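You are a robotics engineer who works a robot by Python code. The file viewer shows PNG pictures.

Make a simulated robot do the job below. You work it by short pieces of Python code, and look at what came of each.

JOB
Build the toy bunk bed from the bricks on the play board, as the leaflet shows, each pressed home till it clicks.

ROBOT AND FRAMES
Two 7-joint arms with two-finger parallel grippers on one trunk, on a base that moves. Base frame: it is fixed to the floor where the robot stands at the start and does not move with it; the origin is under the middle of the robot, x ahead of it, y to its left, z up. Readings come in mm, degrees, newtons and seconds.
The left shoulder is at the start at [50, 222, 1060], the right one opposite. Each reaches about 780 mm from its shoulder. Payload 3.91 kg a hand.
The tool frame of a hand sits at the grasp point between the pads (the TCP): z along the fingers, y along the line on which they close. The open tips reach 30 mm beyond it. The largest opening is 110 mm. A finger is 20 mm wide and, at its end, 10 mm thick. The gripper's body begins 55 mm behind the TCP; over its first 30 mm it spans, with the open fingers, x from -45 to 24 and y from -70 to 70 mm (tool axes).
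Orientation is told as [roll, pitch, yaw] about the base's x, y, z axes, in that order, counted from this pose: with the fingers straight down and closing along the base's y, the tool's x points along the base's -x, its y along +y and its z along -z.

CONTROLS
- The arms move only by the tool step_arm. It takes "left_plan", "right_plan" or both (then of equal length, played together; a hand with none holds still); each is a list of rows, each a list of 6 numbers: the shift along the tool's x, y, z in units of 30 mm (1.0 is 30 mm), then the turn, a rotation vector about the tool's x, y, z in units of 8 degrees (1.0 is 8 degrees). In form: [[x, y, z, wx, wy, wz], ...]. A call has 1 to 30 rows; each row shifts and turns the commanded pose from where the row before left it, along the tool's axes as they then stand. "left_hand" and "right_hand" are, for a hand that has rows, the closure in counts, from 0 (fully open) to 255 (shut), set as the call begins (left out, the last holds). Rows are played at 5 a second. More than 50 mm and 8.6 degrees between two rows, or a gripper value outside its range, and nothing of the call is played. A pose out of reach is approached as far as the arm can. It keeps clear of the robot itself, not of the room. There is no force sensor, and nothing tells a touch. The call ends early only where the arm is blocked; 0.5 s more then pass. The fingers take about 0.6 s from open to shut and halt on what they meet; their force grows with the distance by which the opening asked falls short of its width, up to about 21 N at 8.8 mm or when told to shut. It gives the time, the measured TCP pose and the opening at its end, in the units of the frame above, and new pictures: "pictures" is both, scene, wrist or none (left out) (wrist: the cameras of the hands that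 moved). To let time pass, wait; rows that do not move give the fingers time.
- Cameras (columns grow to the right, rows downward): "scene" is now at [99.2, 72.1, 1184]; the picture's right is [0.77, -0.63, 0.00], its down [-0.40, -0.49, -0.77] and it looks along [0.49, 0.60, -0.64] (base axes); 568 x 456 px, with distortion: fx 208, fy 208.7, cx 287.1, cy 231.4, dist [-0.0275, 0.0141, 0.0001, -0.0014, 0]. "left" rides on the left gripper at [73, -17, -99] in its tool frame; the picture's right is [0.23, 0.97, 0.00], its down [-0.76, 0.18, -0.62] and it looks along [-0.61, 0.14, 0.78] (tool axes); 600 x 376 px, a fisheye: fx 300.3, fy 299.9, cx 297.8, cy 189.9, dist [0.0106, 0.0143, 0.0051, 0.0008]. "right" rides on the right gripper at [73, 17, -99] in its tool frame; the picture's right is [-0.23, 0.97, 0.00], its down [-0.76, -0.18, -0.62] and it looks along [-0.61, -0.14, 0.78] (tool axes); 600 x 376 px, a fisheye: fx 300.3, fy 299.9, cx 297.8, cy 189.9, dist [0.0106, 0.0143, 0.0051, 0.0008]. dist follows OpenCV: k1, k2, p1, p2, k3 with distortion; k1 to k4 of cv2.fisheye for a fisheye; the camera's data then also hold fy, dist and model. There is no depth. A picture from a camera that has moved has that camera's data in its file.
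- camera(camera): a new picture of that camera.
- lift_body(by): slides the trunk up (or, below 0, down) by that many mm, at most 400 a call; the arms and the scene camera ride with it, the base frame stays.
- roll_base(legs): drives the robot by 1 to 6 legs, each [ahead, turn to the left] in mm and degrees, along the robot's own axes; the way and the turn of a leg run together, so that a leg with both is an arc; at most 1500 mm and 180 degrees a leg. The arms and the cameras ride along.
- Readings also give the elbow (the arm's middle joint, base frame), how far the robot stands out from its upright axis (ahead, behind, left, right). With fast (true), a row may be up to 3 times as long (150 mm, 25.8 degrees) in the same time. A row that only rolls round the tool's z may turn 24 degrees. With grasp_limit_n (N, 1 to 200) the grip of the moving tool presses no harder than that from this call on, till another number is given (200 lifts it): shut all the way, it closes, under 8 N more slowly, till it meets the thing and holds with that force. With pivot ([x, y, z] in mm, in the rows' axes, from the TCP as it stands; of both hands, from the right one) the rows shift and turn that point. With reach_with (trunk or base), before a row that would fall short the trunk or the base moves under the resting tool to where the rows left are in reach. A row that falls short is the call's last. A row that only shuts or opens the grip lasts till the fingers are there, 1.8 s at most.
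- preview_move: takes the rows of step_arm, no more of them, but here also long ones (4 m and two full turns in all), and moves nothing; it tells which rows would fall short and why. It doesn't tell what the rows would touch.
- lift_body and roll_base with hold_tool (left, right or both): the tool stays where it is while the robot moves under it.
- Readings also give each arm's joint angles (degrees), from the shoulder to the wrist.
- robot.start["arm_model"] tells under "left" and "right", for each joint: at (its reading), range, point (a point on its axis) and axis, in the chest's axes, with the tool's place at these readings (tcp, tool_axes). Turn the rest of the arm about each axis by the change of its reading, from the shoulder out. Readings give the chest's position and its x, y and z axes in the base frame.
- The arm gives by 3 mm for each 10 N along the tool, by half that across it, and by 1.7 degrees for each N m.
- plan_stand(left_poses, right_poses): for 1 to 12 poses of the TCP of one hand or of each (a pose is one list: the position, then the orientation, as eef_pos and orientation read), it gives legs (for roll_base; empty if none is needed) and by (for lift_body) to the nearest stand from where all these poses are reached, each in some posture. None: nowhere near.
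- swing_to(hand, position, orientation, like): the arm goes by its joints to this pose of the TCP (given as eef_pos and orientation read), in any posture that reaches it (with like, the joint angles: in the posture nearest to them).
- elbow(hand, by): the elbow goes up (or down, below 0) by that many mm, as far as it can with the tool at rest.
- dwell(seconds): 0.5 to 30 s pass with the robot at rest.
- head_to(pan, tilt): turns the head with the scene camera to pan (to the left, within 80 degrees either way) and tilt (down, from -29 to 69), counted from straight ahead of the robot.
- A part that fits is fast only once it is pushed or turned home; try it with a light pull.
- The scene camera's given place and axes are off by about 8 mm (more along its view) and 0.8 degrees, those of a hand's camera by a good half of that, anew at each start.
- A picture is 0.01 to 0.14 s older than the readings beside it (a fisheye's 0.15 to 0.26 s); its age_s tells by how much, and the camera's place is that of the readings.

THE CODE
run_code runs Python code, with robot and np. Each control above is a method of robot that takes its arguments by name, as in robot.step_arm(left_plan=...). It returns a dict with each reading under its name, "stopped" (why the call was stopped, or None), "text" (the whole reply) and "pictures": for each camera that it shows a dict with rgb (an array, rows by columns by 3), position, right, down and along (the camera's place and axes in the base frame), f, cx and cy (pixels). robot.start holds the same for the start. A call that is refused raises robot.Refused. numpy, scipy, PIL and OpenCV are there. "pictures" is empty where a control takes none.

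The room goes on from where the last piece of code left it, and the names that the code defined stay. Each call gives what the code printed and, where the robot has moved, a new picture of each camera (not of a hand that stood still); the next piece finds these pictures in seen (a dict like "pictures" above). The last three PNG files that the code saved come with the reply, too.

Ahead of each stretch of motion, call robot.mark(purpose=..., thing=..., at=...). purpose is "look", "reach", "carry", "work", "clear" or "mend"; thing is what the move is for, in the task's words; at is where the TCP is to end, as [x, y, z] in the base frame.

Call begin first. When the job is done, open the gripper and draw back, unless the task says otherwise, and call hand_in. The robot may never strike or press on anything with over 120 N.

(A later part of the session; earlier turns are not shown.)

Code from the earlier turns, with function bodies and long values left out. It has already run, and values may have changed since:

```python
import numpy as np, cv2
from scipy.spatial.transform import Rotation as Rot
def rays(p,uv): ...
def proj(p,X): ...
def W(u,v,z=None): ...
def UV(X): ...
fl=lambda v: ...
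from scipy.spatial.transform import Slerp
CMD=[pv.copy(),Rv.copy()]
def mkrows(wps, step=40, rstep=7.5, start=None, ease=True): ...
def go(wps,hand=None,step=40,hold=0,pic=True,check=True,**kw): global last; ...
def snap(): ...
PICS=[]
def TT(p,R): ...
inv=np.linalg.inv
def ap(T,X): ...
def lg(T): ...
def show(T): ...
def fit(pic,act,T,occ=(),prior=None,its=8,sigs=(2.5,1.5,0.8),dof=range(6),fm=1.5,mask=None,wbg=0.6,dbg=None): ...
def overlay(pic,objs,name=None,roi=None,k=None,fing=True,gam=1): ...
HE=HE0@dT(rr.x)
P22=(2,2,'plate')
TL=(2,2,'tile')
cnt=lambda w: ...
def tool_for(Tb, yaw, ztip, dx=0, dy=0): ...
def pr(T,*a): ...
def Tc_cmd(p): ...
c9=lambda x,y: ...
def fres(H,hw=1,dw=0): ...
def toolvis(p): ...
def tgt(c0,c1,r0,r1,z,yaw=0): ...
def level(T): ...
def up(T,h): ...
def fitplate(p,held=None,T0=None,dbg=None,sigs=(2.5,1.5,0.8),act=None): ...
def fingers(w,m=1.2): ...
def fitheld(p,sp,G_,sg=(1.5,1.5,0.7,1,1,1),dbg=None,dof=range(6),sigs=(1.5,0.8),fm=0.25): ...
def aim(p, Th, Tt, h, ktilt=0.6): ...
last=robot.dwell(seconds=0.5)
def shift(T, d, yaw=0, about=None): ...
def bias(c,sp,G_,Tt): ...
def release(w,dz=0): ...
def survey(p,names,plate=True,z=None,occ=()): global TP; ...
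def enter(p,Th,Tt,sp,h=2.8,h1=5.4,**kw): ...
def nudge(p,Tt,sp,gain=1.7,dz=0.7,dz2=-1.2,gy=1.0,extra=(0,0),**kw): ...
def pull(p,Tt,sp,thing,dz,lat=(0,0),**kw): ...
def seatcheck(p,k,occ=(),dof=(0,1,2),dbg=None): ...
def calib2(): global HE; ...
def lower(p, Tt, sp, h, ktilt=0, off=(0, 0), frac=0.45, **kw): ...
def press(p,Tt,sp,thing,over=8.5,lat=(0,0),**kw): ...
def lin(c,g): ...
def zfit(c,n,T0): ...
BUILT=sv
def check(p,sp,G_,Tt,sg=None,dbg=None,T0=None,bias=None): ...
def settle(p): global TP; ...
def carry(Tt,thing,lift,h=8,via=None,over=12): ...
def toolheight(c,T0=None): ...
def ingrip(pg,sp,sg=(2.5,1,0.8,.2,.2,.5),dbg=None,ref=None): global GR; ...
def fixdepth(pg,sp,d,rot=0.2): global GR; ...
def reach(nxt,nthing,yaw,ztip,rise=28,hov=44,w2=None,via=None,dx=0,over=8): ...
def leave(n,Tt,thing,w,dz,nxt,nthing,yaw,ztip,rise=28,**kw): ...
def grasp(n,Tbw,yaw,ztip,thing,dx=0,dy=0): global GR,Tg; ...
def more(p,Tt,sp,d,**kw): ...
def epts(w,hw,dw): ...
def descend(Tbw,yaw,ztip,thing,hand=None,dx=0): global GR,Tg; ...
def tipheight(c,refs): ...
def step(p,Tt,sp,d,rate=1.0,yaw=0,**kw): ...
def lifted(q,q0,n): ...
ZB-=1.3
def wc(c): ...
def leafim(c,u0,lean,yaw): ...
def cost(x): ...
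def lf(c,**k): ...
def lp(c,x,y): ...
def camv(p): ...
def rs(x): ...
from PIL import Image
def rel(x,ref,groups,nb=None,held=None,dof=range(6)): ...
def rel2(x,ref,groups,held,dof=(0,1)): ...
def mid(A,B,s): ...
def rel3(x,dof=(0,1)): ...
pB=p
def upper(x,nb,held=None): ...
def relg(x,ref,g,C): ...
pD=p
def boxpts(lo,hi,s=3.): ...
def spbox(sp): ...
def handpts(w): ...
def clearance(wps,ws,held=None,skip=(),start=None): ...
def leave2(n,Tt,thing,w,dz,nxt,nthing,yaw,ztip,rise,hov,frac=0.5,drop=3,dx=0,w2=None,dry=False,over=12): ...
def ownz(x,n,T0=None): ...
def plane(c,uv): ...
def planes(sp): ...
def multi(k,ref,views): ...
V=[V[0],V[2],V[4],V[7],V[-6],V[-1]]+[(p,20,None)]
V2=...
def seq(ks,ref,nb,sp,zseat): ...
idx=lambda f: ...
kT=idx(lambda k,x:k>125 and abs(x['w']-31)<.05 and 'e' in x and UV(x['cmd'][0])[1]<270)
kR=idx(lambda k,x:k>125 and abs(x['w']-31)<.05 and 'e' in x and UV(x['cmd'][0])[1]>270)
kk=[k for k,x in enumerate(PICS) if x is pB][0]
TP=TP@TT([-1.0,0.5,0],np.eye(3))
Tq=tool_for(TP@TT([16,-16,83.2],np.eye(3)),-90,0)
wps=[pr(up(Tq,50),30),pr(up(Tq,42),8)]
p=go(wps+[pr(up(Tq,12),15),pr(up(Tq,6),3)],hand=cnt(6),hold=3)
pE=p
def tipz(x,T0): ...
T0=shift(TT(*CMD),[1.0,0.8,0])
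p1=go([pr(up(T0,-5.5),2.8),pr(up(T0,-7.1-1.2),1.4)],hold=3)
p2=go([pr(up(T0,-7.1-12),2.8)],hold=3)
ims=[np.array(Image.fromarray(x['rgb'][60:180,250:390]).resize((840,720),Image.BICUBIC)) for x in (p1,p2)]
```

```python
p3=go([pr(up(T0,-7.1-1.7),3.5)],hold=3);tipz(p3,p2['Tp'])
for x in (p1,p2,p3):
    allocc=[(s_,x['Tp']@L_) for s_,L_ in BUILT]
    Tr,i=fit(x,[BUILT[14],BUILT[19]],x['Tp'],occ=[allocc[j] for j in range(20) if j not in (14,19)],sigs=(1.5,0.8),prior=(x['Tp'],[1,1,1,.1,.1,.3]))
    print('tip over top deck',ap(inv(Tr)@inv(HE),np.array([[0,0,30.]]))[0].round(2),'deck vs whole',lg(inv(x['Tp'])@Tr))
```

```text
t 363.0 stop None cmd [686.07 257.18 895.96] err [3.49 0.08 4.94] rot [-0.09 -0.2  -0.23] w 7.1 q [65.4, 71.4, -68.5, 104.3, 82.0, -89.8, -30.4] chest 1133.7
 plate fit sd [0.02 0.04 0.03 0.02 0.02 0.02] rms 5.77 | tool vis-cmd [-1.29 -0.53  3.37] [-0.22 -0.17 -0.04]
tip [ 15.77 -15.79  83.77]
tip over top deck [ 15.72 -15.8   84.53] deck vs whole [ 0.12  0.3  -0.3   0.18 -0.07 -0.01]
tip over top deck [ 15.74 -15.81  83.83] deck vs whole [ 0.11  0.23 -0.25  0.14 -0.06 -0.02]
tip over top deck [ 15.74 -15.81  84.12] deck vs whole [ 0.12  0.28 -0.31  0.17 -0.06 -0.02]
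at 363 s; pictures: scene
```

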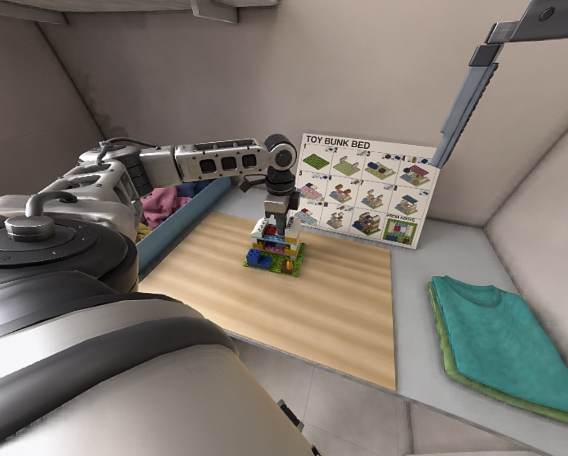

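```python
Tt0=up(T0,-7.1)            # commanded pose with the tips on the tile's top
Tr0=shift(Tt0,[0.2,31.6,4.4])
wps=[pr(up(Tt0,10),6),pr(up(Tr0,5.6),16)]
clearance(wps,[7],start=pr(Tt0))
robot.mark(purpose='work',thing='press red 2x2 plate fully home',at=fl(Tr0[:3,3]))
r1=go(wps+[pr(up(Tr0,1.5),2.1),pr(up(Tr0,-1.2),1.4)],hold=3);tipz(r1,p3['Tp']@TT([0,-32,-4.4],np.eye(3)))
r2=go([pr(up(Tr0,-12),2.8)],hold=3);tipz(r2,r1['Tp'])
r3=go([pr(up(Tr0,-1.7),3.5)],hold=3);tipz(r3,r2['Tp'])
```

```text
leg to [686. 257. 908.] clear (np.float64(-1.1), 'built15', np.float64(0.0))
  leg to [685. 289. 908.] clear (np.float64(4.5), 'built16', np.float64(0.25))
t 365.3 stop None cmd [684.77 288.75 900.86] err [2.72 1.44 4.84] rot [-0.09 -0.3  -0.13] w 7.3 q [64.2, 76.6, -67.5, 105.0, 83.6, -88.7, -34.6] chest 1133.7
 plate fit sd [0.02 0.02 0.04 0.02 0.02 0.01] rms 5.62 | tool vis-cmd [-0.87  0.18  3.13] [-0.13 -0.21 -0.01]
tip [16.45 16.55 88.43]
t 366.8 stop None cmd [684.77 288.75 890.06] err [ 3.4   0.78 15.24] rot [ 0.03 -0.6  -0.03] w 7.2 q [63.9, 76.6, -67.4, 105.0, 83.3, -88.4, -34.5] chest 1135.4
 plate fit sd [0.02 0.02 0.04 0.02 0.02 0.01] rms 5.58 | tool vis-cmd [-1.15  0.13 13.49] [-0.11 -0.61  0.05]
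tip [16.37 16.51 87.99]
t 368.1 stop None cmd [684.77 288.75 900.36] err [3.36 0.69 5.14] rot [-0.08 -0.4   0.07] w 6.8 q [64.0, 76.7, -67.2, 105.2, 83.4, -88.7, -34.4] chest 1133.4
 plate fit sd [0.02 0.02 0.04 0.02 0.02 0.01] rms 5.51 | tool vis-cmd [-1.11  0.06  3.21] [-0.04 -0.28  0.03]
tip [16.24 16.49 88.01]
at 368 s; pictures: scene, left
```

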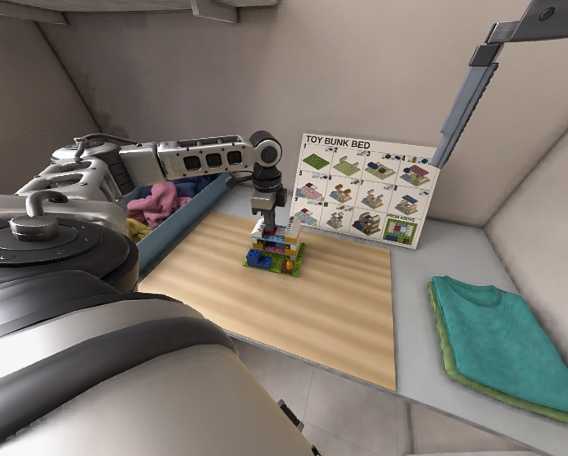

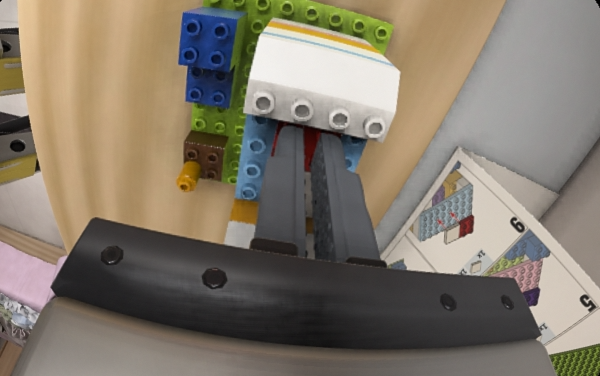

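```python
TP=level(Tc_cmd(r3)@r3['Tp']);TP[2,3]=ZB
AL=17.
def side(x,y,z,al=AL,w=110):
    a=np.radians(al);zt=np.array([np.cos(a),0,-np.sin(a)]);yt=np.array([np.sin(a),0,np.cos(a)]);xt=np.cross(yt,zt)
    R=np.c_[xt,yt,zt];return TP@TT(np.array([x,y,z])-30*zt+(w/2+10)*yt,R)
handpts0=handpts if 'handpts0' not in globals() else handpts0
def handpts(w): return np.vstack([handpts0(w),boxpts((-55,-55,-190),(55,55,-85),12)])
Tnow=TT(*CMD);print(show(Tnow),(inv(TP)@Tnow)[:3,:3].round(2))
A1=up(Tnow,52)
S0=side(-45,16,66);S1=side(-22,16,47.5);S2=side(16,16,46)
Rm=Slerp([0,1],Rot.from_matrix([A1[:3,:3],S0[:3,:3]]))
A2=TT(W(628,288,A1[2,3]-5),Rm(0.45).as_matrix())
for T in (A1,A2,S0,S1,S2): print(UV(T[:3,3]))
clearance([pr(A1)],[7])
clearance([pr(A2),pr(S0),pr(S1),pr(S2),pr(side(16,16,43.2)),pr(side(16,16,46)),pr(side(16,-16,46)),pr(side(16,-16,39)),pr(side(16,-16,44)),pr(side(-25,-16,52)),pr(side(-60,-16,75))],[110],start=pr(A1))
print('body lowered 6');clearance([pr(side(16,16,37,w=98)),pr(side(16,-16,33,w=98))],[98],start=pr(side(16,16,38,w=98)),skip=('built7','built8','built9'))
rows=mkrows([pr(A1,40),pr(A2,40),pr(S0,40),pr(S1,40),pr(S2,40),pr(side(16,-16,38),40)]);print(len(rows))
print(robot.preview_move(left_plan=rows)['text'])
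print(last['left_elbow'],UV(np.array(last['left_elbow'])))
```

```text
[684.77 288.75 900.36 180.     0.    92.73] [[-0.  1.  0.]
 [ 1.  0.  0.]
 [ 0.  0. -1.]]
[684.77 288.75 952.36]
[628.   288.   947.36]
[613.52 284.98 922.49]
[636.5  286.06 903.99]
[674.45 287.86 902.49]
  leg to [685. 289. 952.] clear (np.float64(-2.8), 'built16', np.float64(0.0))
  leg to [628. 288. 947.] clear (np.float64(42.2), 'built19', np.float64(0.19))
  leg to [614. 285. 922.] clear (np.float64(16.9), 'built6', np.float64(1.0))
  leg to [636. 286. 904.] clear (np.float64(6.0), 'built6', np.float64(1.0))
  leg to [674. 288. 902.] clear (np.float64(2.2), 'built9', np.float64(1.0))
  leg to [674. 288. 900.] clear (np.float64(-0.6), 'built9', np.float64(1.0))
  leg to [674. 288. 902.] clear (np.float64(-0.6), 'built9', np.float64(0.0))
  leg to [676. 256. 902.] clear (np.float64(2.2), 'built9', np.float64(0.0))
  leg to [676. 256. 895.] clear (np.float64(-0.4), 'built8', np.float64(1.0))
  leg to [676. 256. 900.] clear (np.float64(-0.4), 'built8', np.float64(0.0))
  leg to [635. 254. 908.] clear (np.float64(4.6), 'built8', np.float64(0.0))
  leg to [600. 252. 931.] clear (np.float64(9.7), 'built11', np.float64(0.0))
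body lowered 6
  leg to [673. 288. 888.] clear (np.float64(5.0), 'built6', np.float64(1.0))
  leg to [674. 256. 884.] clear (np.float64(4.5), 'built5', np.float64(0.67))
16
left hand would fall short: row 8, 9, 10, 11, 12, 13 (row 8: joint 4 at its end (1 is at the shoulder); short by 3.0 mm and 3.0 degrees; another posture of the arm reaches the last pose; with reach_with the robot looks for a place from which the rows are in reach)
[223.3, 673.5, 1103.6] [ 495.94  507.45 1103.6 ]
at 368 s; pictures: scene
```

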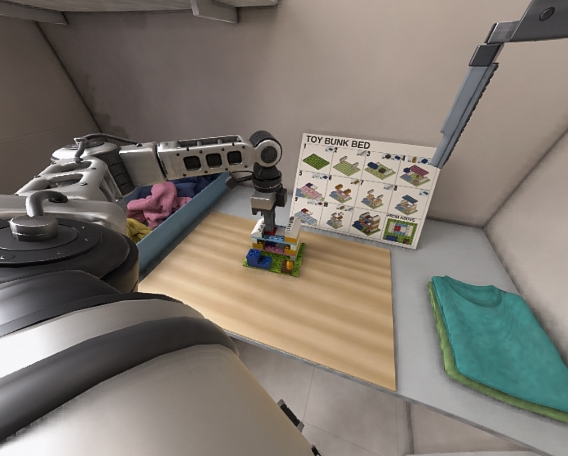

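```python
robot.mark(purpose='clear',thing='red 2x2 plate',at=fl(up(TT(*CMD),70)[:3,3]))
z0=last['chest position'][2]
last=robot.lift_body(by=70)
print(last['text'])
CMD[0]=CMD[0]+np.array([0,0,last['chest position'][2]-z0])
p=snap();fitplate(p)
print(UV(np.array(last['left_eef_pos'])-CMD[0]))
Tnow=TT(*CMD)
A2=TT(W(632,288,950),Rm(0.45).as_matrix())
rows=mkrows([pr(A2,40),pr(S0,40),pr(S1,40),pr(S2,40),pr(side(16,-16,38),40),pr(side(-60,-16,75),40)]);print(len(rows))
print(robot.preview_move(left_plan=rows)['text'])
```

```text
t: 369.5
left_eef_pos: [491.7, 561.6, 972.9]
left_orientation: [0.1, -0.1, -61.3]
left_width: 7.0
left_joint angles: [67.1, 76.9, -70.9, 105.1, 84.1, -88.0, -34.3]
left_elbow: [224.3, 672.0, 1176.1]
right_eef_pos: [438.8, 190.8, 1272.5]
right_orientation: [0.1, 0.0, 0.4]
right_width: 109.7
right_joint angles: [121.1, 8.0, -76.1, 84.4, -59.3, 108.9, -94.5]
right_elbow: [401.6, -78.3, 1357.3]
trunk travel left (down, up): [-444.0, 38.0]
robot x, y, heading: [98.2, 164.7, 0.6]
stands out: [458.0, 293.0, 570.0, 306.0]
chest position: [98.3, 165.2, 1200.8]
chest axes: [[1.0, 0.0085, -0.0002], [-0.0085, 1.0, -0.0001], [0.0002, 0.0001, 1.0]]
head pan, tilt: [42.1, 42.0]
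 plate fit sd [0.04 0.05 0.09 0.03 0.03 0.02] rms 6.52 | tool vis-cmd [-0.4  -0.27  4.52] [-0.03 -0.13 -0.03]
[3.36 0.47 5.14]
17
every row is in reach
at 370 s; pictures: scene, right, left
```

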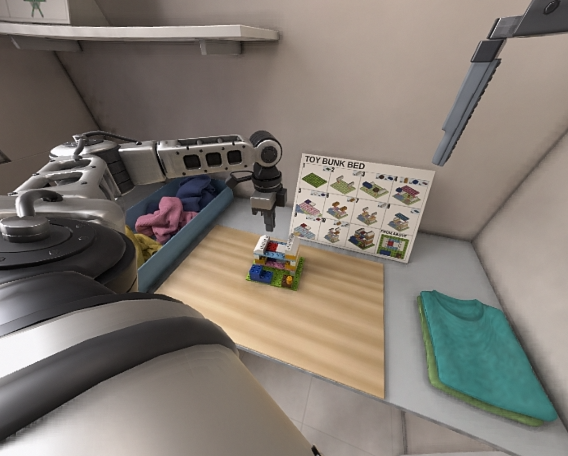

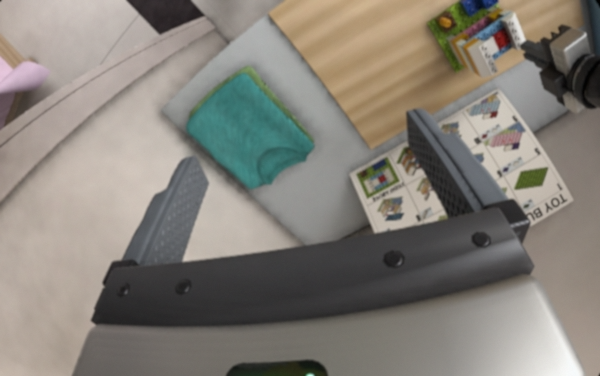

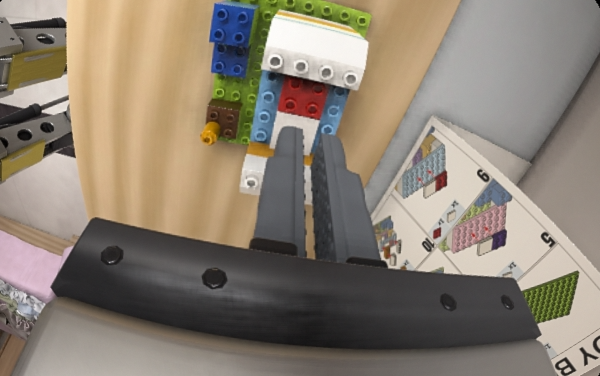

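```python
CMD[0]=CMD[0]+np.array([0,0,3.8])
TP=TP@TT([0.5,0,0],np.eye(3))
S0=side(-42,16,62)
wps=[pr(A2,16),pr(up(S0,4),12),pr(S0,2)]
clearance(wps,[7,110])
robot.mark(purpose='reach',thing='purple 2x2 plate in the lower bunk',at=fl(side(16,16,43)[:3,3]))
p=go(wps,hand=0,hold=3)
print(UV(np.array(last['left_elbow'])))
fitplate(p)
def lowtip(x):
    Tt_=inv(x['Tp'])@inv(HE);t=ap(Tt_,np.array([[0,-(x['w']/2+10),30.]]))[0]
    print('lower tip',t.round(2),'pitch',np.degrees(np.arcsin(-Tt_[2,2])).round(2),'w',x['w']);return t
lowtip(p)
overlay(p,[(sp,p['Tp']@L_) for sp,L_ in BUILT],'a.png',(0,0,600,300),2)
```

```text
leg to [632. 288. 950.] clear (np.float64(35.3), 'built19', np.float64(1.0))
  leg to [617. 285. 922.] clear (np.float64(16.9), 'built6', np.float64(1.0))
  leg to [617. 285. 918.] clear (np.float64(13.3), 'built6', np.float64(1.0))
t 372.8 stop None cmd [617.02 285.14 918.49] err [ 3.17 -0.4   1.11] rot [-0.19 -0.31 -0.  ] w 110.0 q [34.1, 76.3, -95.3, 134.2, -36.1, -92.4, 30.8] chest 1200.8
[ 467.12  518.39 1125.4 ]
 plate fit sd [0.03 0.02 0.02 0.02 0.02 0.02] rms 4.25 | tool vis-cmd [-0.44 -0.58 -1.15] [-0.11 -0.13  0.12]
lower tip [-42.31  15.32  60.87] pitch 16.88 w 110.0
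at 373 s; pictures: scene, left, a.png
```

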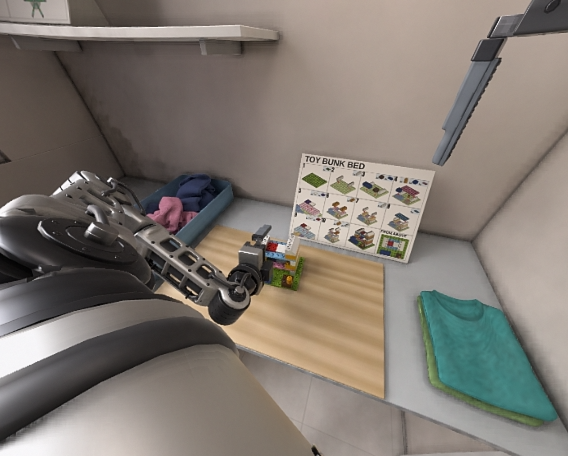

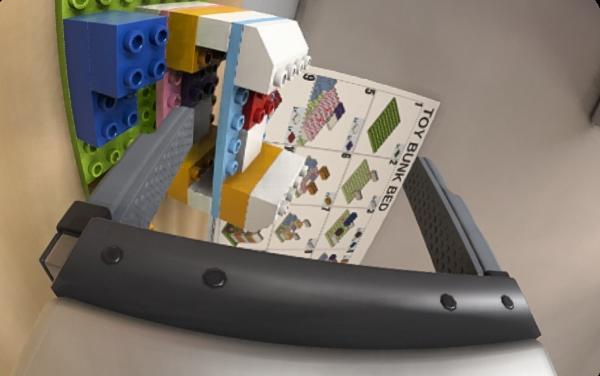

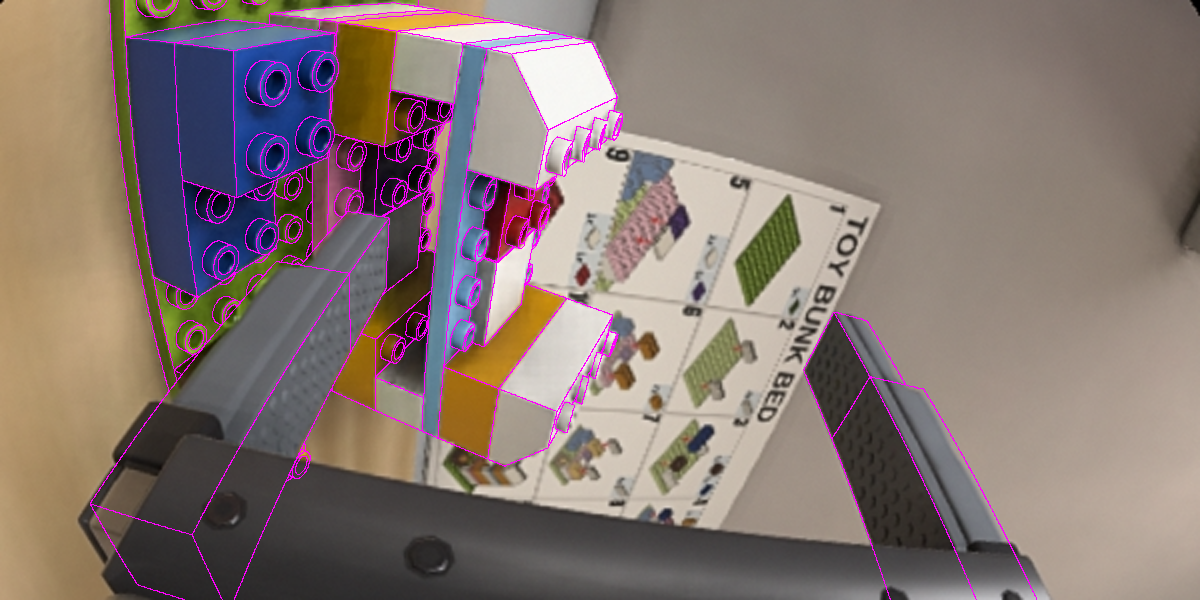

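```python
pF=p
a=(255*(p['rgb'][40:215,140:270]/255.)**0.55).astype(np.uint8)
Image.fromarray(np.rot90(a,1)).resize((1400,1040),Image.BICUBIC).save('b.png')
cv_=camv(p);Ti=inv(TT(*p['cmd']))
for uv in ([57,226],[40,261],[50,283],[74,202]):
    r=Ti[:3,:3]@np.array(rays(cv_,np.array([uv],float)))[0];o=HE[:3,3]
    print(uv,[(o+r*(x-o[0])/r[0]).round(1) for x in (10,14,18)])
for k in (8,9,15,16): 
    try: seatcheck(p,k,dof=(2,))
    except Exception as e: print(k,'hidden')
```

```text
[57, 226] [array([ 10. , -72.8, -51.5]), array([ 14. , -69.3, -54.3]), array([ 18. , -65.8, -57.2])]
[40, 261] [array([ 10. , -70.9, -63.2]), array([ 14. , -67.6, -65.3]), array([ 18. , -64.2, -67.4])]
[50, 283] [array([ 10. , -64.7, -68. ]), array([ 14. , -61.8, -69.7]), array([ 18. , -58.9, -71.5])]
[74, 202] [array([ 10. , -72.9, -41.5]), array([ 14. , -69.4, -45.1]), array([ 18. , -66. , -48.6])]
 built 8 (2, 2, 'tile') [ 0.    0.    9.73  0.    0.   -0.  ] [0.   0.   0.28 0.   0.   0.  ] 7.1
 built 9 (2, 2, 'plate') [ 0.   -0.    0.08  0.    0.   -0.  ] [0.   0.   0.04 0.   0.   0.  ] 1.63
 built 15 (2, 2, 'tile') [ 0.   -0.   -0.14  0.    0.   -0.  ] [0.   0.   0.04 0.   0.   0.  ] 5.0
 built 16 (2, 2, 'plate') [ 0.   -0.    0.05  0.    0.   -0.  ] [0.   0.   0.04 0.   0.   0.  ] 6.39
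at 373 s; pictures: b.png
```

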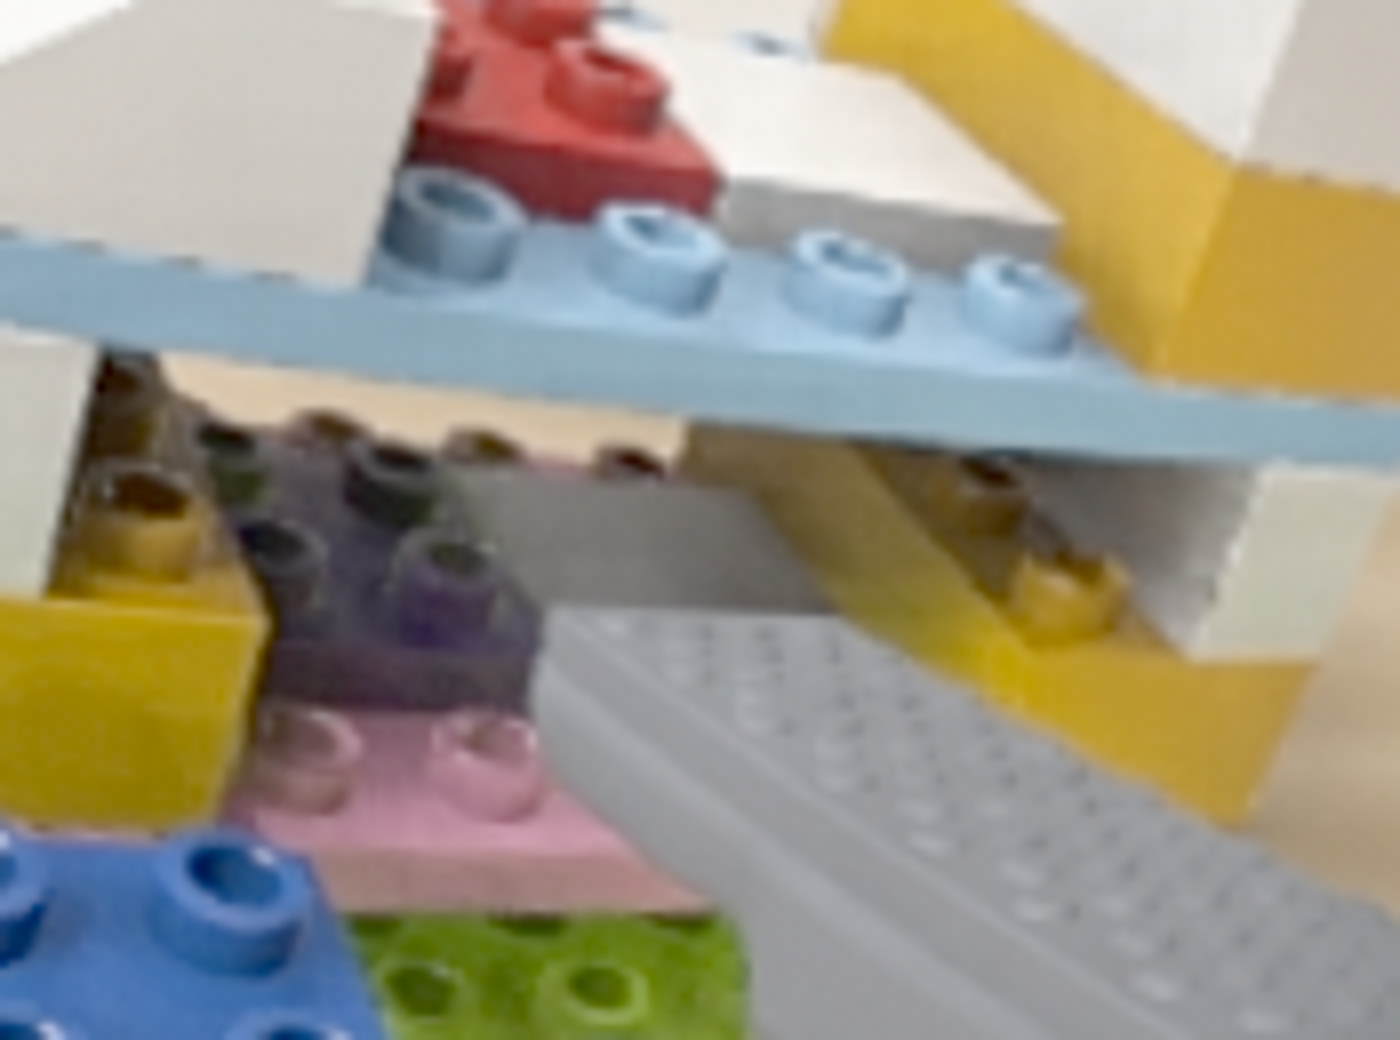

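```python
TP=level(Tc_cmd(p)@p['Tp'])
wps=[pr(side(-22,16,49),9),pr(side(8,16,46.2),8),pr(side(16,16,45.6),4)]
clearance(wps,[110])
p=go(wps,hold=3)
fitplate(p);lowtip(p)
def rels(x,ks=(8,9)):
    for k in ks:
        try: seatcheck(x,k,dof=(2,))
        except Exception as e: print(k,'hidden')
rels(p)
a=(255*(p['rgb'][0:260,60:320]/255.)**0.65).astype(np.uint8)
Image.fromarray(np.rot90(a,1)).resize((1040,1040),Image.BICUBIC).save('b.png')
```

```text
leg to [637. 287. 907.] clear (np.float64(6.1), 'built6', np.float64(1.0))
  leg to [667. 288. 904.] clear (np.float64(2.4), 'built9', np.float64(1.0))
  leg to [675. 289. 903.] clear (np.float64(1.8), 'built9', np.float64(1.0))
t 375.5 stop None cmd [675.1 288.6 903.1] err [3.81 1.11 1.3 ] rot [-0.09 -0.2  -0.19] w 110.0 q [37.4, 75.6, -91.4, 123.7, -31.2, -81.1, 31.9] chest 1200.8
 plate fit sd [0.02 0.01 0.01 0.01 0.01 0.01] rms 4.43 | tool vis-cmd [ 0.42  1.4  -0.51] [-0.23 -0.21 -0.25]
lower tip [16.72 17.04 45.12] pitch 16.8 w 110.0
8 hidden
9 hidden
at 376 s; pictures: scene, left, b.png
```

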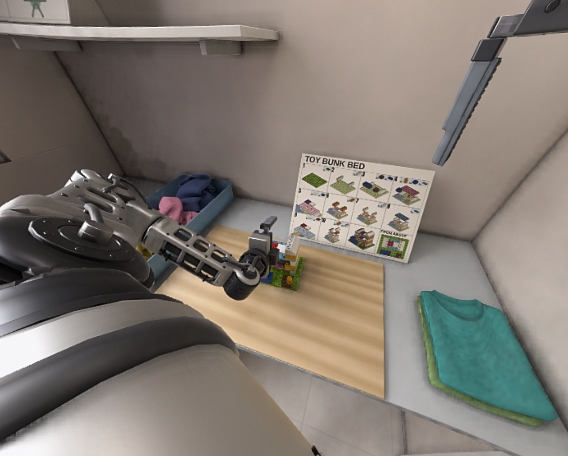

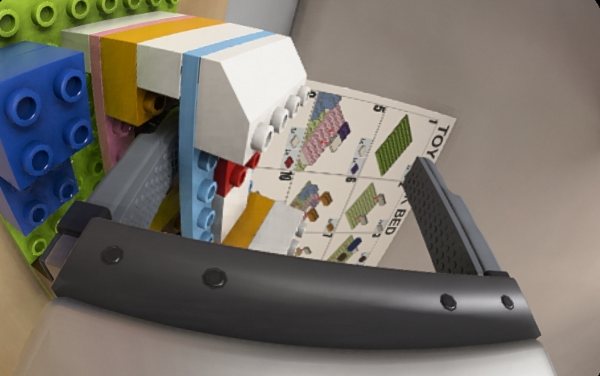

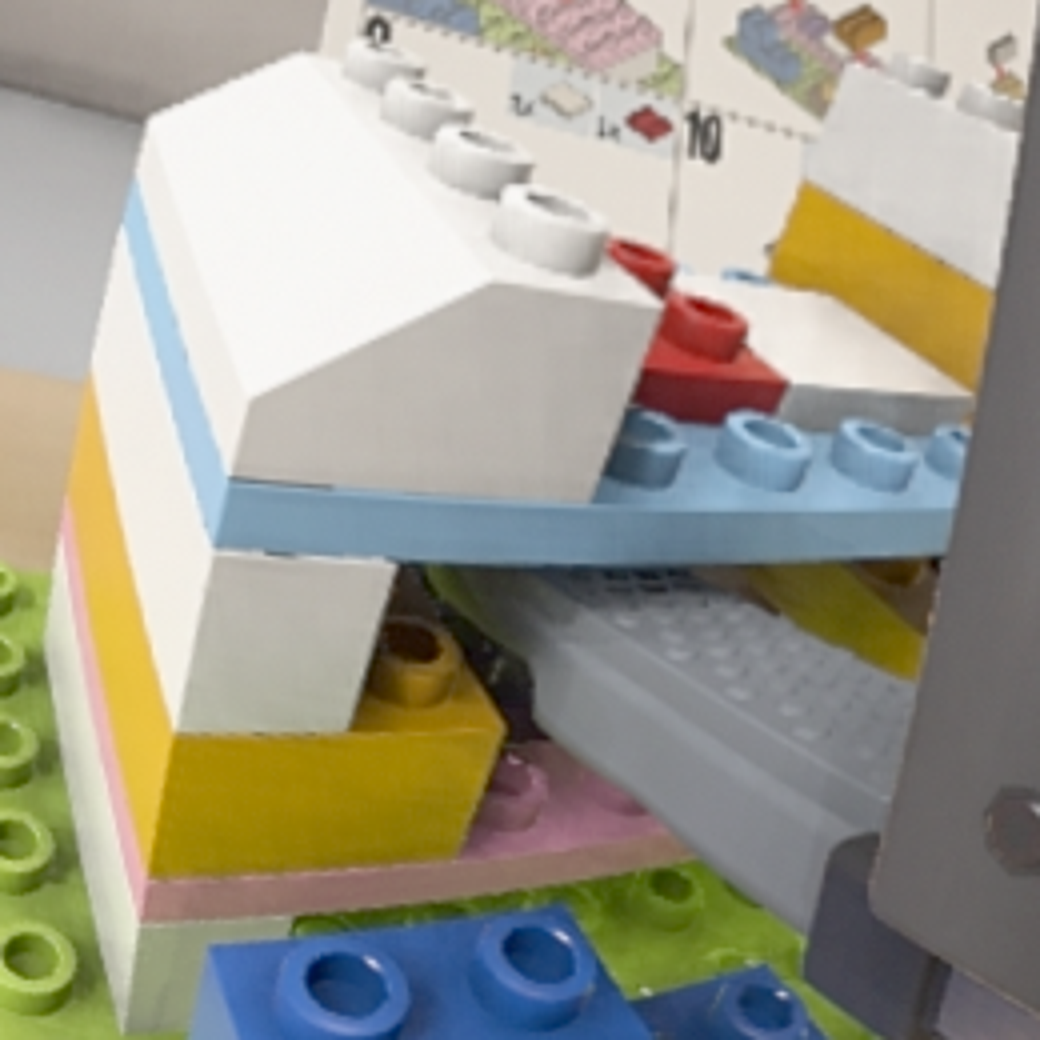

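```python
T0=shift(TT(*CMD),[0,-0.8,0])
robot.mark(purpose='work',thing='press purple 2x2 plate fully home',at=fl(up(T0,-4)[:3,3]))
s1=go([pr(up(T0,-5.2),1.8)],hold=3);fitplate(s1,T0=p['Tp']@TT([0,0,4],np.eye(3)));lowtip(s1)
a=(255*(s1['rgb'][0:260,60:320]/255.)**0.65).astype(np.uint8)
Image.fromarray(np.rot90(a,1)).resize((1040,1040),Image.BICUBIC).save('b.png')
```

```text
t 376.8 stop None cmd [675.14 287.8  897.9 ] err [3.42 1.19 4.  ] rot [-0.08 -0.4  -0.29] w 109.4 q [39.3, 74.6, -94.2, 122.6, -31.6, -81.7, 33.0] chest 1203.4
 plate fit sd [0.02 0.01 0.01 0.01 0.01 0.01] rms 4.36 | tool vis-cmd [-0.09  1.55  1.16] [-0.2  -0.28 -0.32]
lower tip [16.4  16.43 41.89] pitch 16.73 w 109.4
at 377 s; pictures: scene, left, b.png
```

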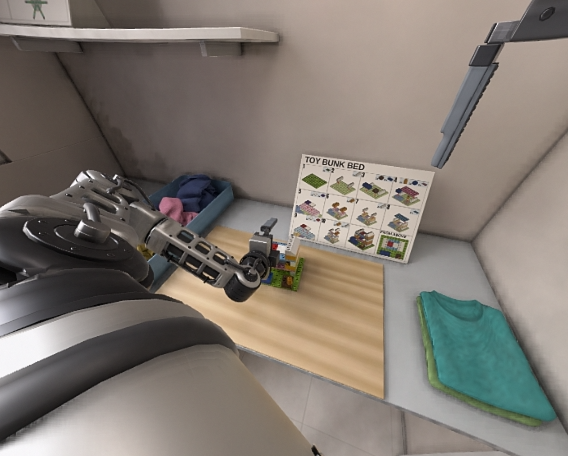

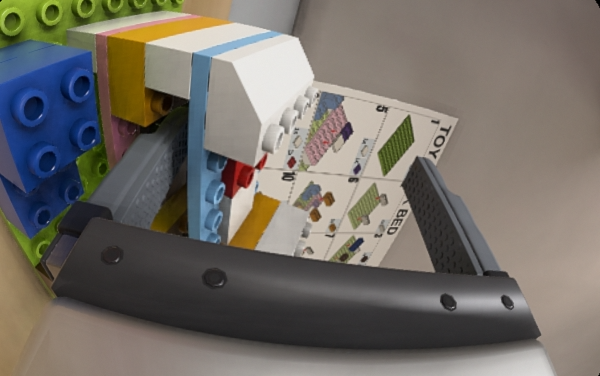

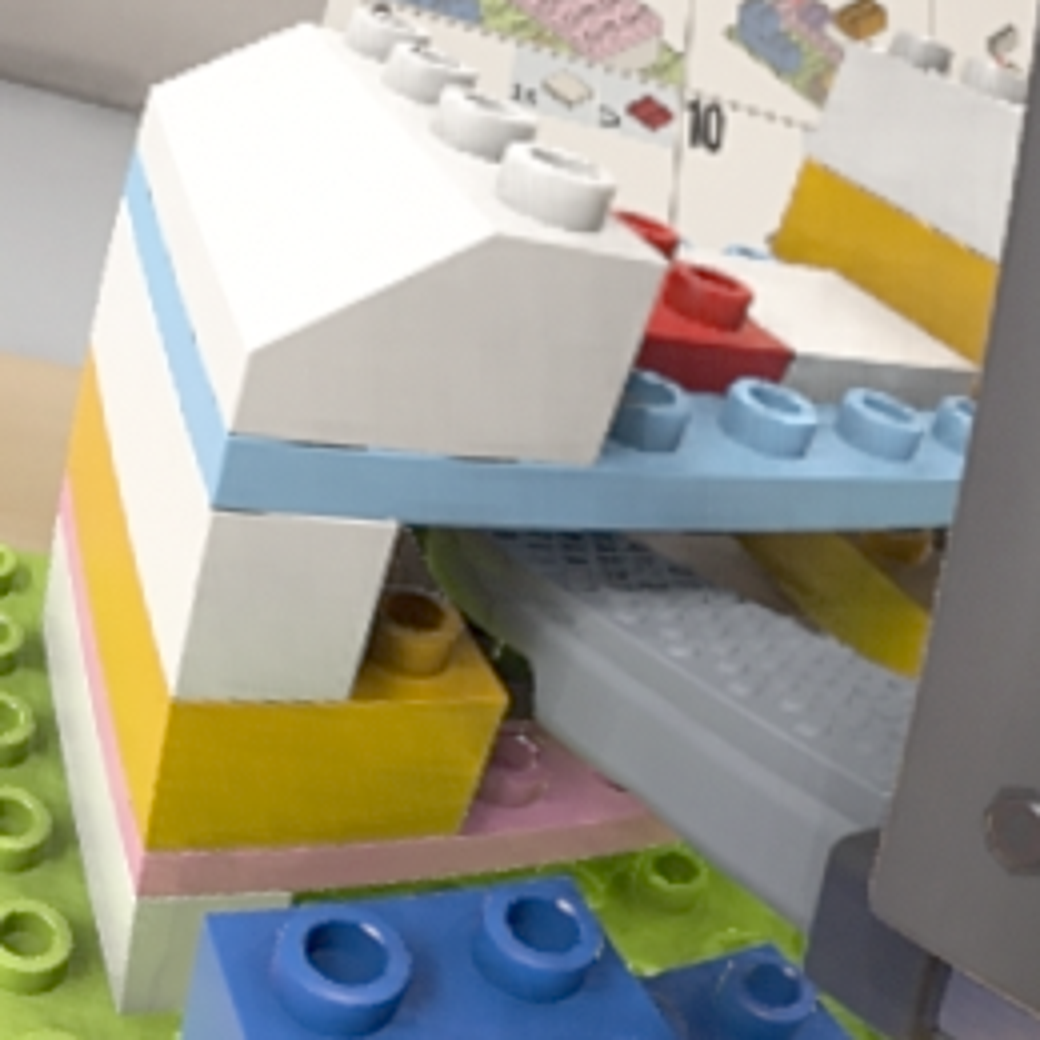

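```python
s2=go([pr(up(T0,-11.2),2)],hold=3);fitplate(s2,T0=s1['Tp']@TT([0,0,2],np.eye(3)));lowtip(s2)
a=(255*(s2['rgb'][0:260,0:320]/255.)**0.65).astype(np.uint8)
Image.fromarray(np.rot90(a,1)).resize((910,1120),Image.BICUBIC).save('b.png')
```

```text
t 378.1 stop None cmd [675.14 287.8  891.9 ] err [2.13 0.15 5.9 ] rot [ 0.33 -0.79 -0.19] w 106.8 q [38.9, 74.0, -94.3, 122.0, -32.1, -82.2, 33.0] chest 1202.9
 plate fit sd [0.02 0.01 0.01 0.01 0.01 0.01] rms 4.11 | tool vis-cmd [-1.04  1.04  5.29] [ 0.18 -0.68 -0.19]
lower tip [16.3  16.43 41.35] pitch 16.31 w 106.8
at 378 s; pictures: scene, b.png
```

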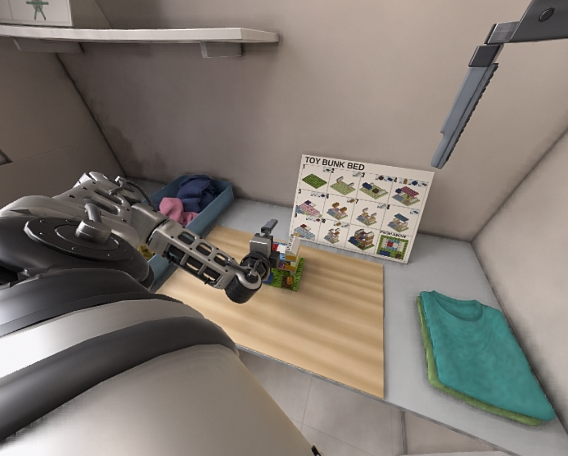

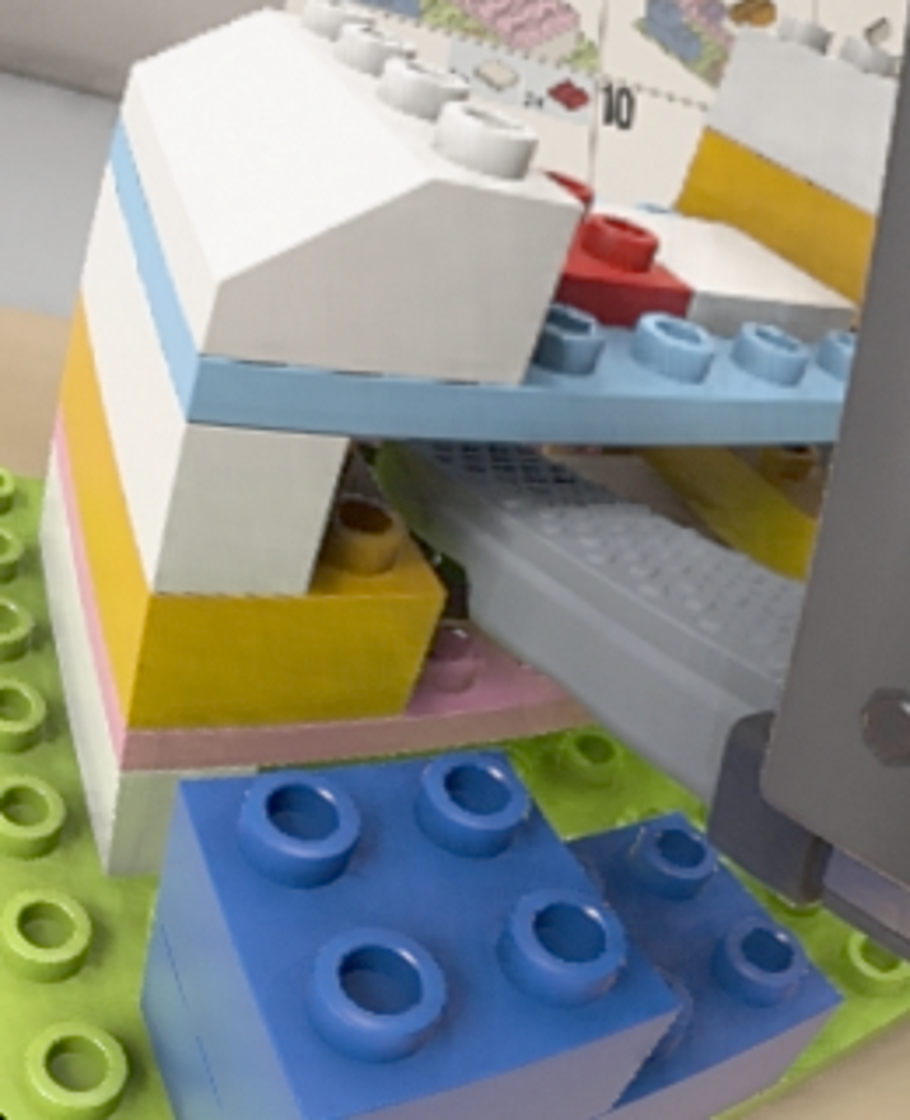

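```python
s3=go([pr(up(T0,-14.0),1.5)],hold=3);fitplate(s3,T0=s2['Tp']);lowtip(s3)
s4=go([pr(up(T0,-5.4),3)],hold=3);fitplate(s4,T0=s1['Tp']);lowtip(s4)
```

```text
t 379.2 stop None cmd [675.14 287.8  889.1 ] err [1.86 0.28 8.4 ] rot [ 0.15 -1.09 -0.19] w 106.4 q [38.7, 73.9, -94.3, 121.9, -32.5, -82.3, 33.3] chest 1202.9
 plate fit sd [0.02 0.01 0.01 0.01 0.01 0.01] rms 3.79 | tool vis-cmd [-1.41  1.24  7.8 ] [ 0.01 -0.91 -0.19]
lower tip [16.28 16.43 41.3 ] pitch 16.09 w 106.4
t 380.5 stop None cmd [675.14 287.8  897.7 ] err [3.56 0.34 3.2 ] rot [ 0.02 -0.5  -0.09] w 109.0 q [39.0, 74.5, -93.9, 122.5, -31.6, -81.8, 32.9] chest 1204.0
 plate fit sd [0.02 0.01 0.01 0.01 0.01 0.01] rms 4.02 | tool vis-cmd [-0.24  1.47  0.91] [-0.17 -0.35 -0.16]
lower tip [16.38 16.42 41.65] pitch 16.66 w 109.0
at 381 s; pictures: scene
```

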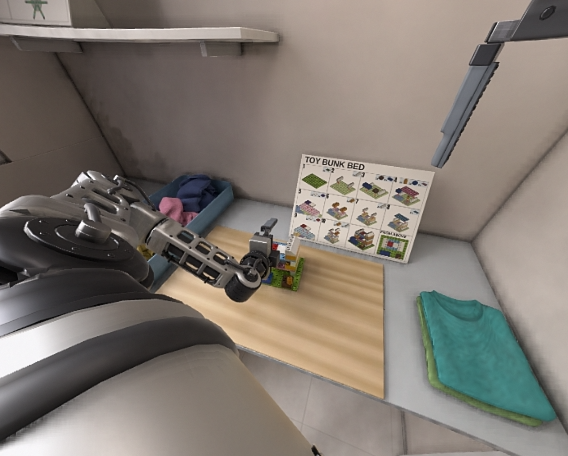

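```python
T1=shift(T0,[-0.3,-32.2,0])
wps=[pr(up(T0,0.3),3),pr(up(T1,0.3),11),pr(up(T1,-5),2.7),pr(up(T1,-8.6),1.8)]
clearance(wps,[110],skip=('built8','built9'))
robot.mark(purpose='work',thing='press lower white tile fully home',at=fl(up(T1,-7.5)[:3,3]))
u1=go(wps,hold=3);fitplate(u1,T0=s4['Tp']@TT([0,32,3],np.eye(3)));lowtip(u1)
a=(255*(u1['rgb'][0:260,0:320]/255.)**0.65).astype(np.uint8)
Image.fromarray(np.rot90(a,1)).resize((910,1120),Image.BICUBIC).save('b.png')
```

```text
leg to [675. 288. 903.] clear (np.float64(2.8), 'built7', np.float64(0.0))
  leg to [676. 256. 903.] clear (np.float64(4.2), 'built14', np.float64(0.22))
  leg to [676. 256. 898.] clear (np.float64(3.2), 'built7', np.float64(1.0))
  leg to [676. 256. 895.] clear (np.float64(-0.4), 'built7', np.float64(1.0))
t 383.0 stop None cmd [676.29 255.62 894.5 ] err [3.26 0.51 2.4 ] rot [-0.08 -0.4  -0.19] w 108.9 q [39.3, 68.5, -92.2, 121.3, -29.7, -85.2, 29.2] chest 1204.1
 plate fit sd [0.02 0.02 0.01 0.01 0.01 0.01] rms 4.34 | tool vis-cmd [-0.32  0.95  1.14] [-0.2  -0.15 -0.27]
lower tip [ 15.75 -16.33  38.69] pitch 16.86 w 108.9
at 383 s; pictures: scene, left, b.png
```

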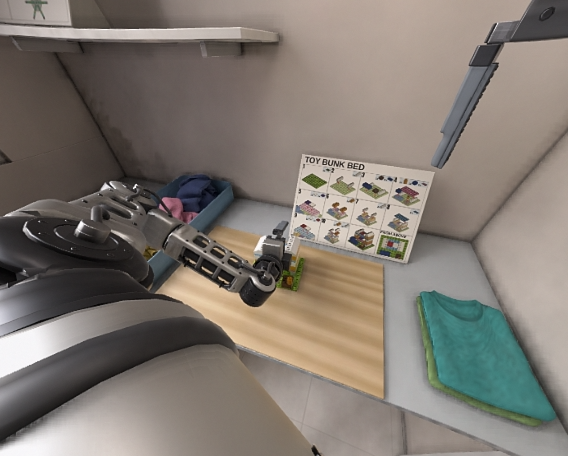

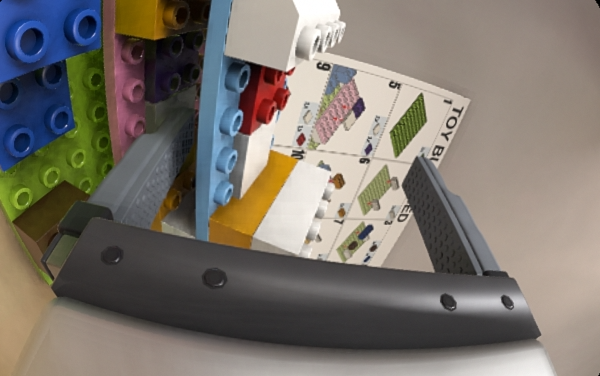

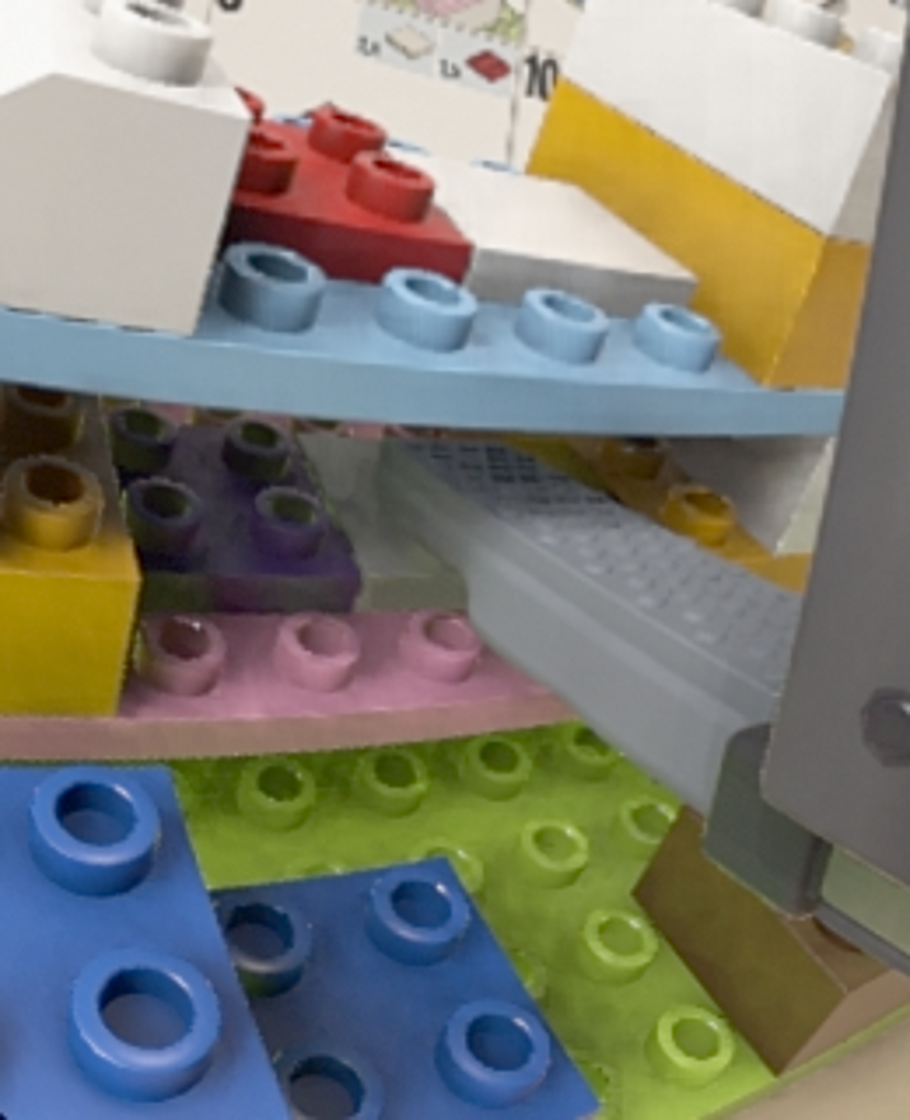

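```python
u2=go([pr(up(T1,-8.6-7.8),2)],hold=3);fitplate(u2,T0=u1['Tp']@TT([0,0,2],np.eye(3)));lowtip(u2)
u3=go([pr(up(T1,-8.8),3)],hold=3);fitplate(u3,T0=u1['Tp']);lowtip(u3)
```

```text
t 384.5 stop None cmd [676.29 255.62 886.7 ] err [ 2.06 -0.13  8.2 ] rot [-0.06 -0.8  -0.09] w 106.7 q [38.9, 67.9, -92.3, 120.6, -30.3, -85.3, 29.6] chest 1203.4
 plate fit sd [0.02 0.02 0.01 0.01 0.01 0.01] rms 4.14 | tool vis-cmd [-1.07  0.82  6.24] [-0.1  -0.55 -0.22]
lower tip [ 15.8  -16.32  37.12] pitch 16.46 w 106.7
t 385.8 stop None cmd [676.29 255.62 894.3 ] err [ 3.   -0.26  2.5 ] rot [-0.08 -0.4  -0.19] w 109.0 q [39.0, 68.4, -92.0, 121.3, -29.9, -85.2, 29.2] chest 1203.6
 plate fit sd [0.02 0.02 0.01 0.01 0.01 0.01] rms 4.35 | tool vis-cmd [-0.42  0.9   1.08] [-0.16 -0.25 -0.26]
lower tip [ 15.77 -16.33  38.4 ] pitch 16.76 w 109.0
at 386 s; pictures: scene
```

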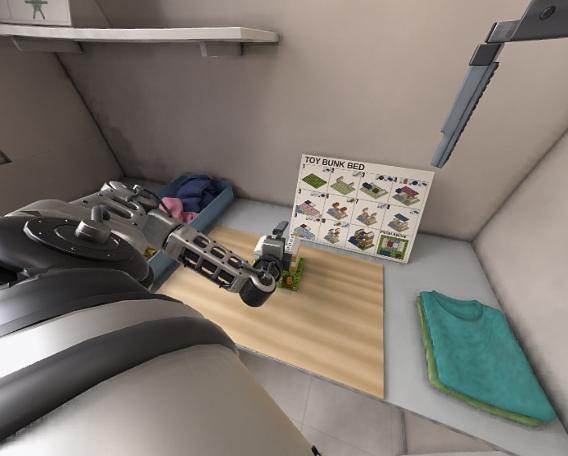

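```python
cv_=camv(u1);Ti=inv(TT(*u1['cmd']))
for uv in ([144.7,134.3],[142,135.5],[158,133]):
    r=Ti[:3,:3]@np.array(rays(cv_,np.array([uv],float)))[0];o=HE[:3,3];X=o+r*(10-o[0])/r[0]
    Y=X+[0,(u1['w']-u2['w'])/2,0];print(uv,X.round(1),'thick',round(-X[1]-u1['w']/2,1),'in plate under load',ap(inv(u2['Tp'])@inv(HE),Y[None]).round(1))
def front(x):
    # straighten the front faces (plane x=0) of the lower tile and the purple plate
    import cv2
    ys,zs=np.meshgrid(np.arange(34,-20,-0.05),np.arange(45,29,-0.05))
    X=ap(Tc_cmd(x)@x['Tp'],np.c_[np.full(ys.size,0.22),ys.ravel(),zs.ravel()]);uv=np.array(proj(camv(x),X))[:,:2].reshape(ys.shape+(2,)).astype(np.float32)
    im=cv2.remap(x['rgb'],uv[...,0],uv[...,1],cv2.INTER_CUBIC);im=(255*(im/255.)**0.5).astype(np.uint8)
    for z in (32,38.4): im[int(round((45-z)/0.05)),::12]=(255,255,0)
    return im
Image.fromarray(np.vstack([front(x) for x in (pF,u1,u2,u3)])).save('b.png')
for x in (u1,u2,u3): rels(x)
```

```text
[144.7, 134.3] [ 10.  -67.2   0.3] thick 12.8 in plate under load [[-13.4  -6.2  42.9]]
[142, 135.5] [ 10.  -67.8  -0.9] thick 13.4 in plate under load [[-14.7  -6.2  42.6]]
[158, 133] [ 10.  -62.5   2.8] thick 8.0 in plate under load [[-9.7 -6.2 46.7]]
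 built 8 (2, 2, 'tile') [ 0.    0.    2.81 -0.   -0.    0.  ] [0.  0.  0.2 0.  0.  0. ] 2.15
 built 9 (2, 2, 'plate') [ 0.    0.    0.12 -0.   -0.    0.  ] [0.   0.   0.03 0.   0.   0.  ] 1.54
 built 8 (2, 2, 'tile') [ 0.   0.  -0.3 -0.   0.   0. ] [0.   0.   0.14 0.   0.   0.  ] 1.84
 built 9 (2, 2, 'plate') [ 0.    0.    0.11 -0.    0.    0.  ] [0.   0.   0.02 0.   0.   0.  ] 1.54
 built 8 (2, 2, 'tile') [-0.    0.    2.96 -0.    0.   -0.  ] [0.   0.   0.22 0.   0.   0.  ] 3.12
 built 9 (2, 2, 'plate') [-0.   -0.    0.07 -0.    0.   -0.  ] [0.   0.   0.04 0.   0.   0.  ] 1.56
at 386 s; pictures: b.png
```

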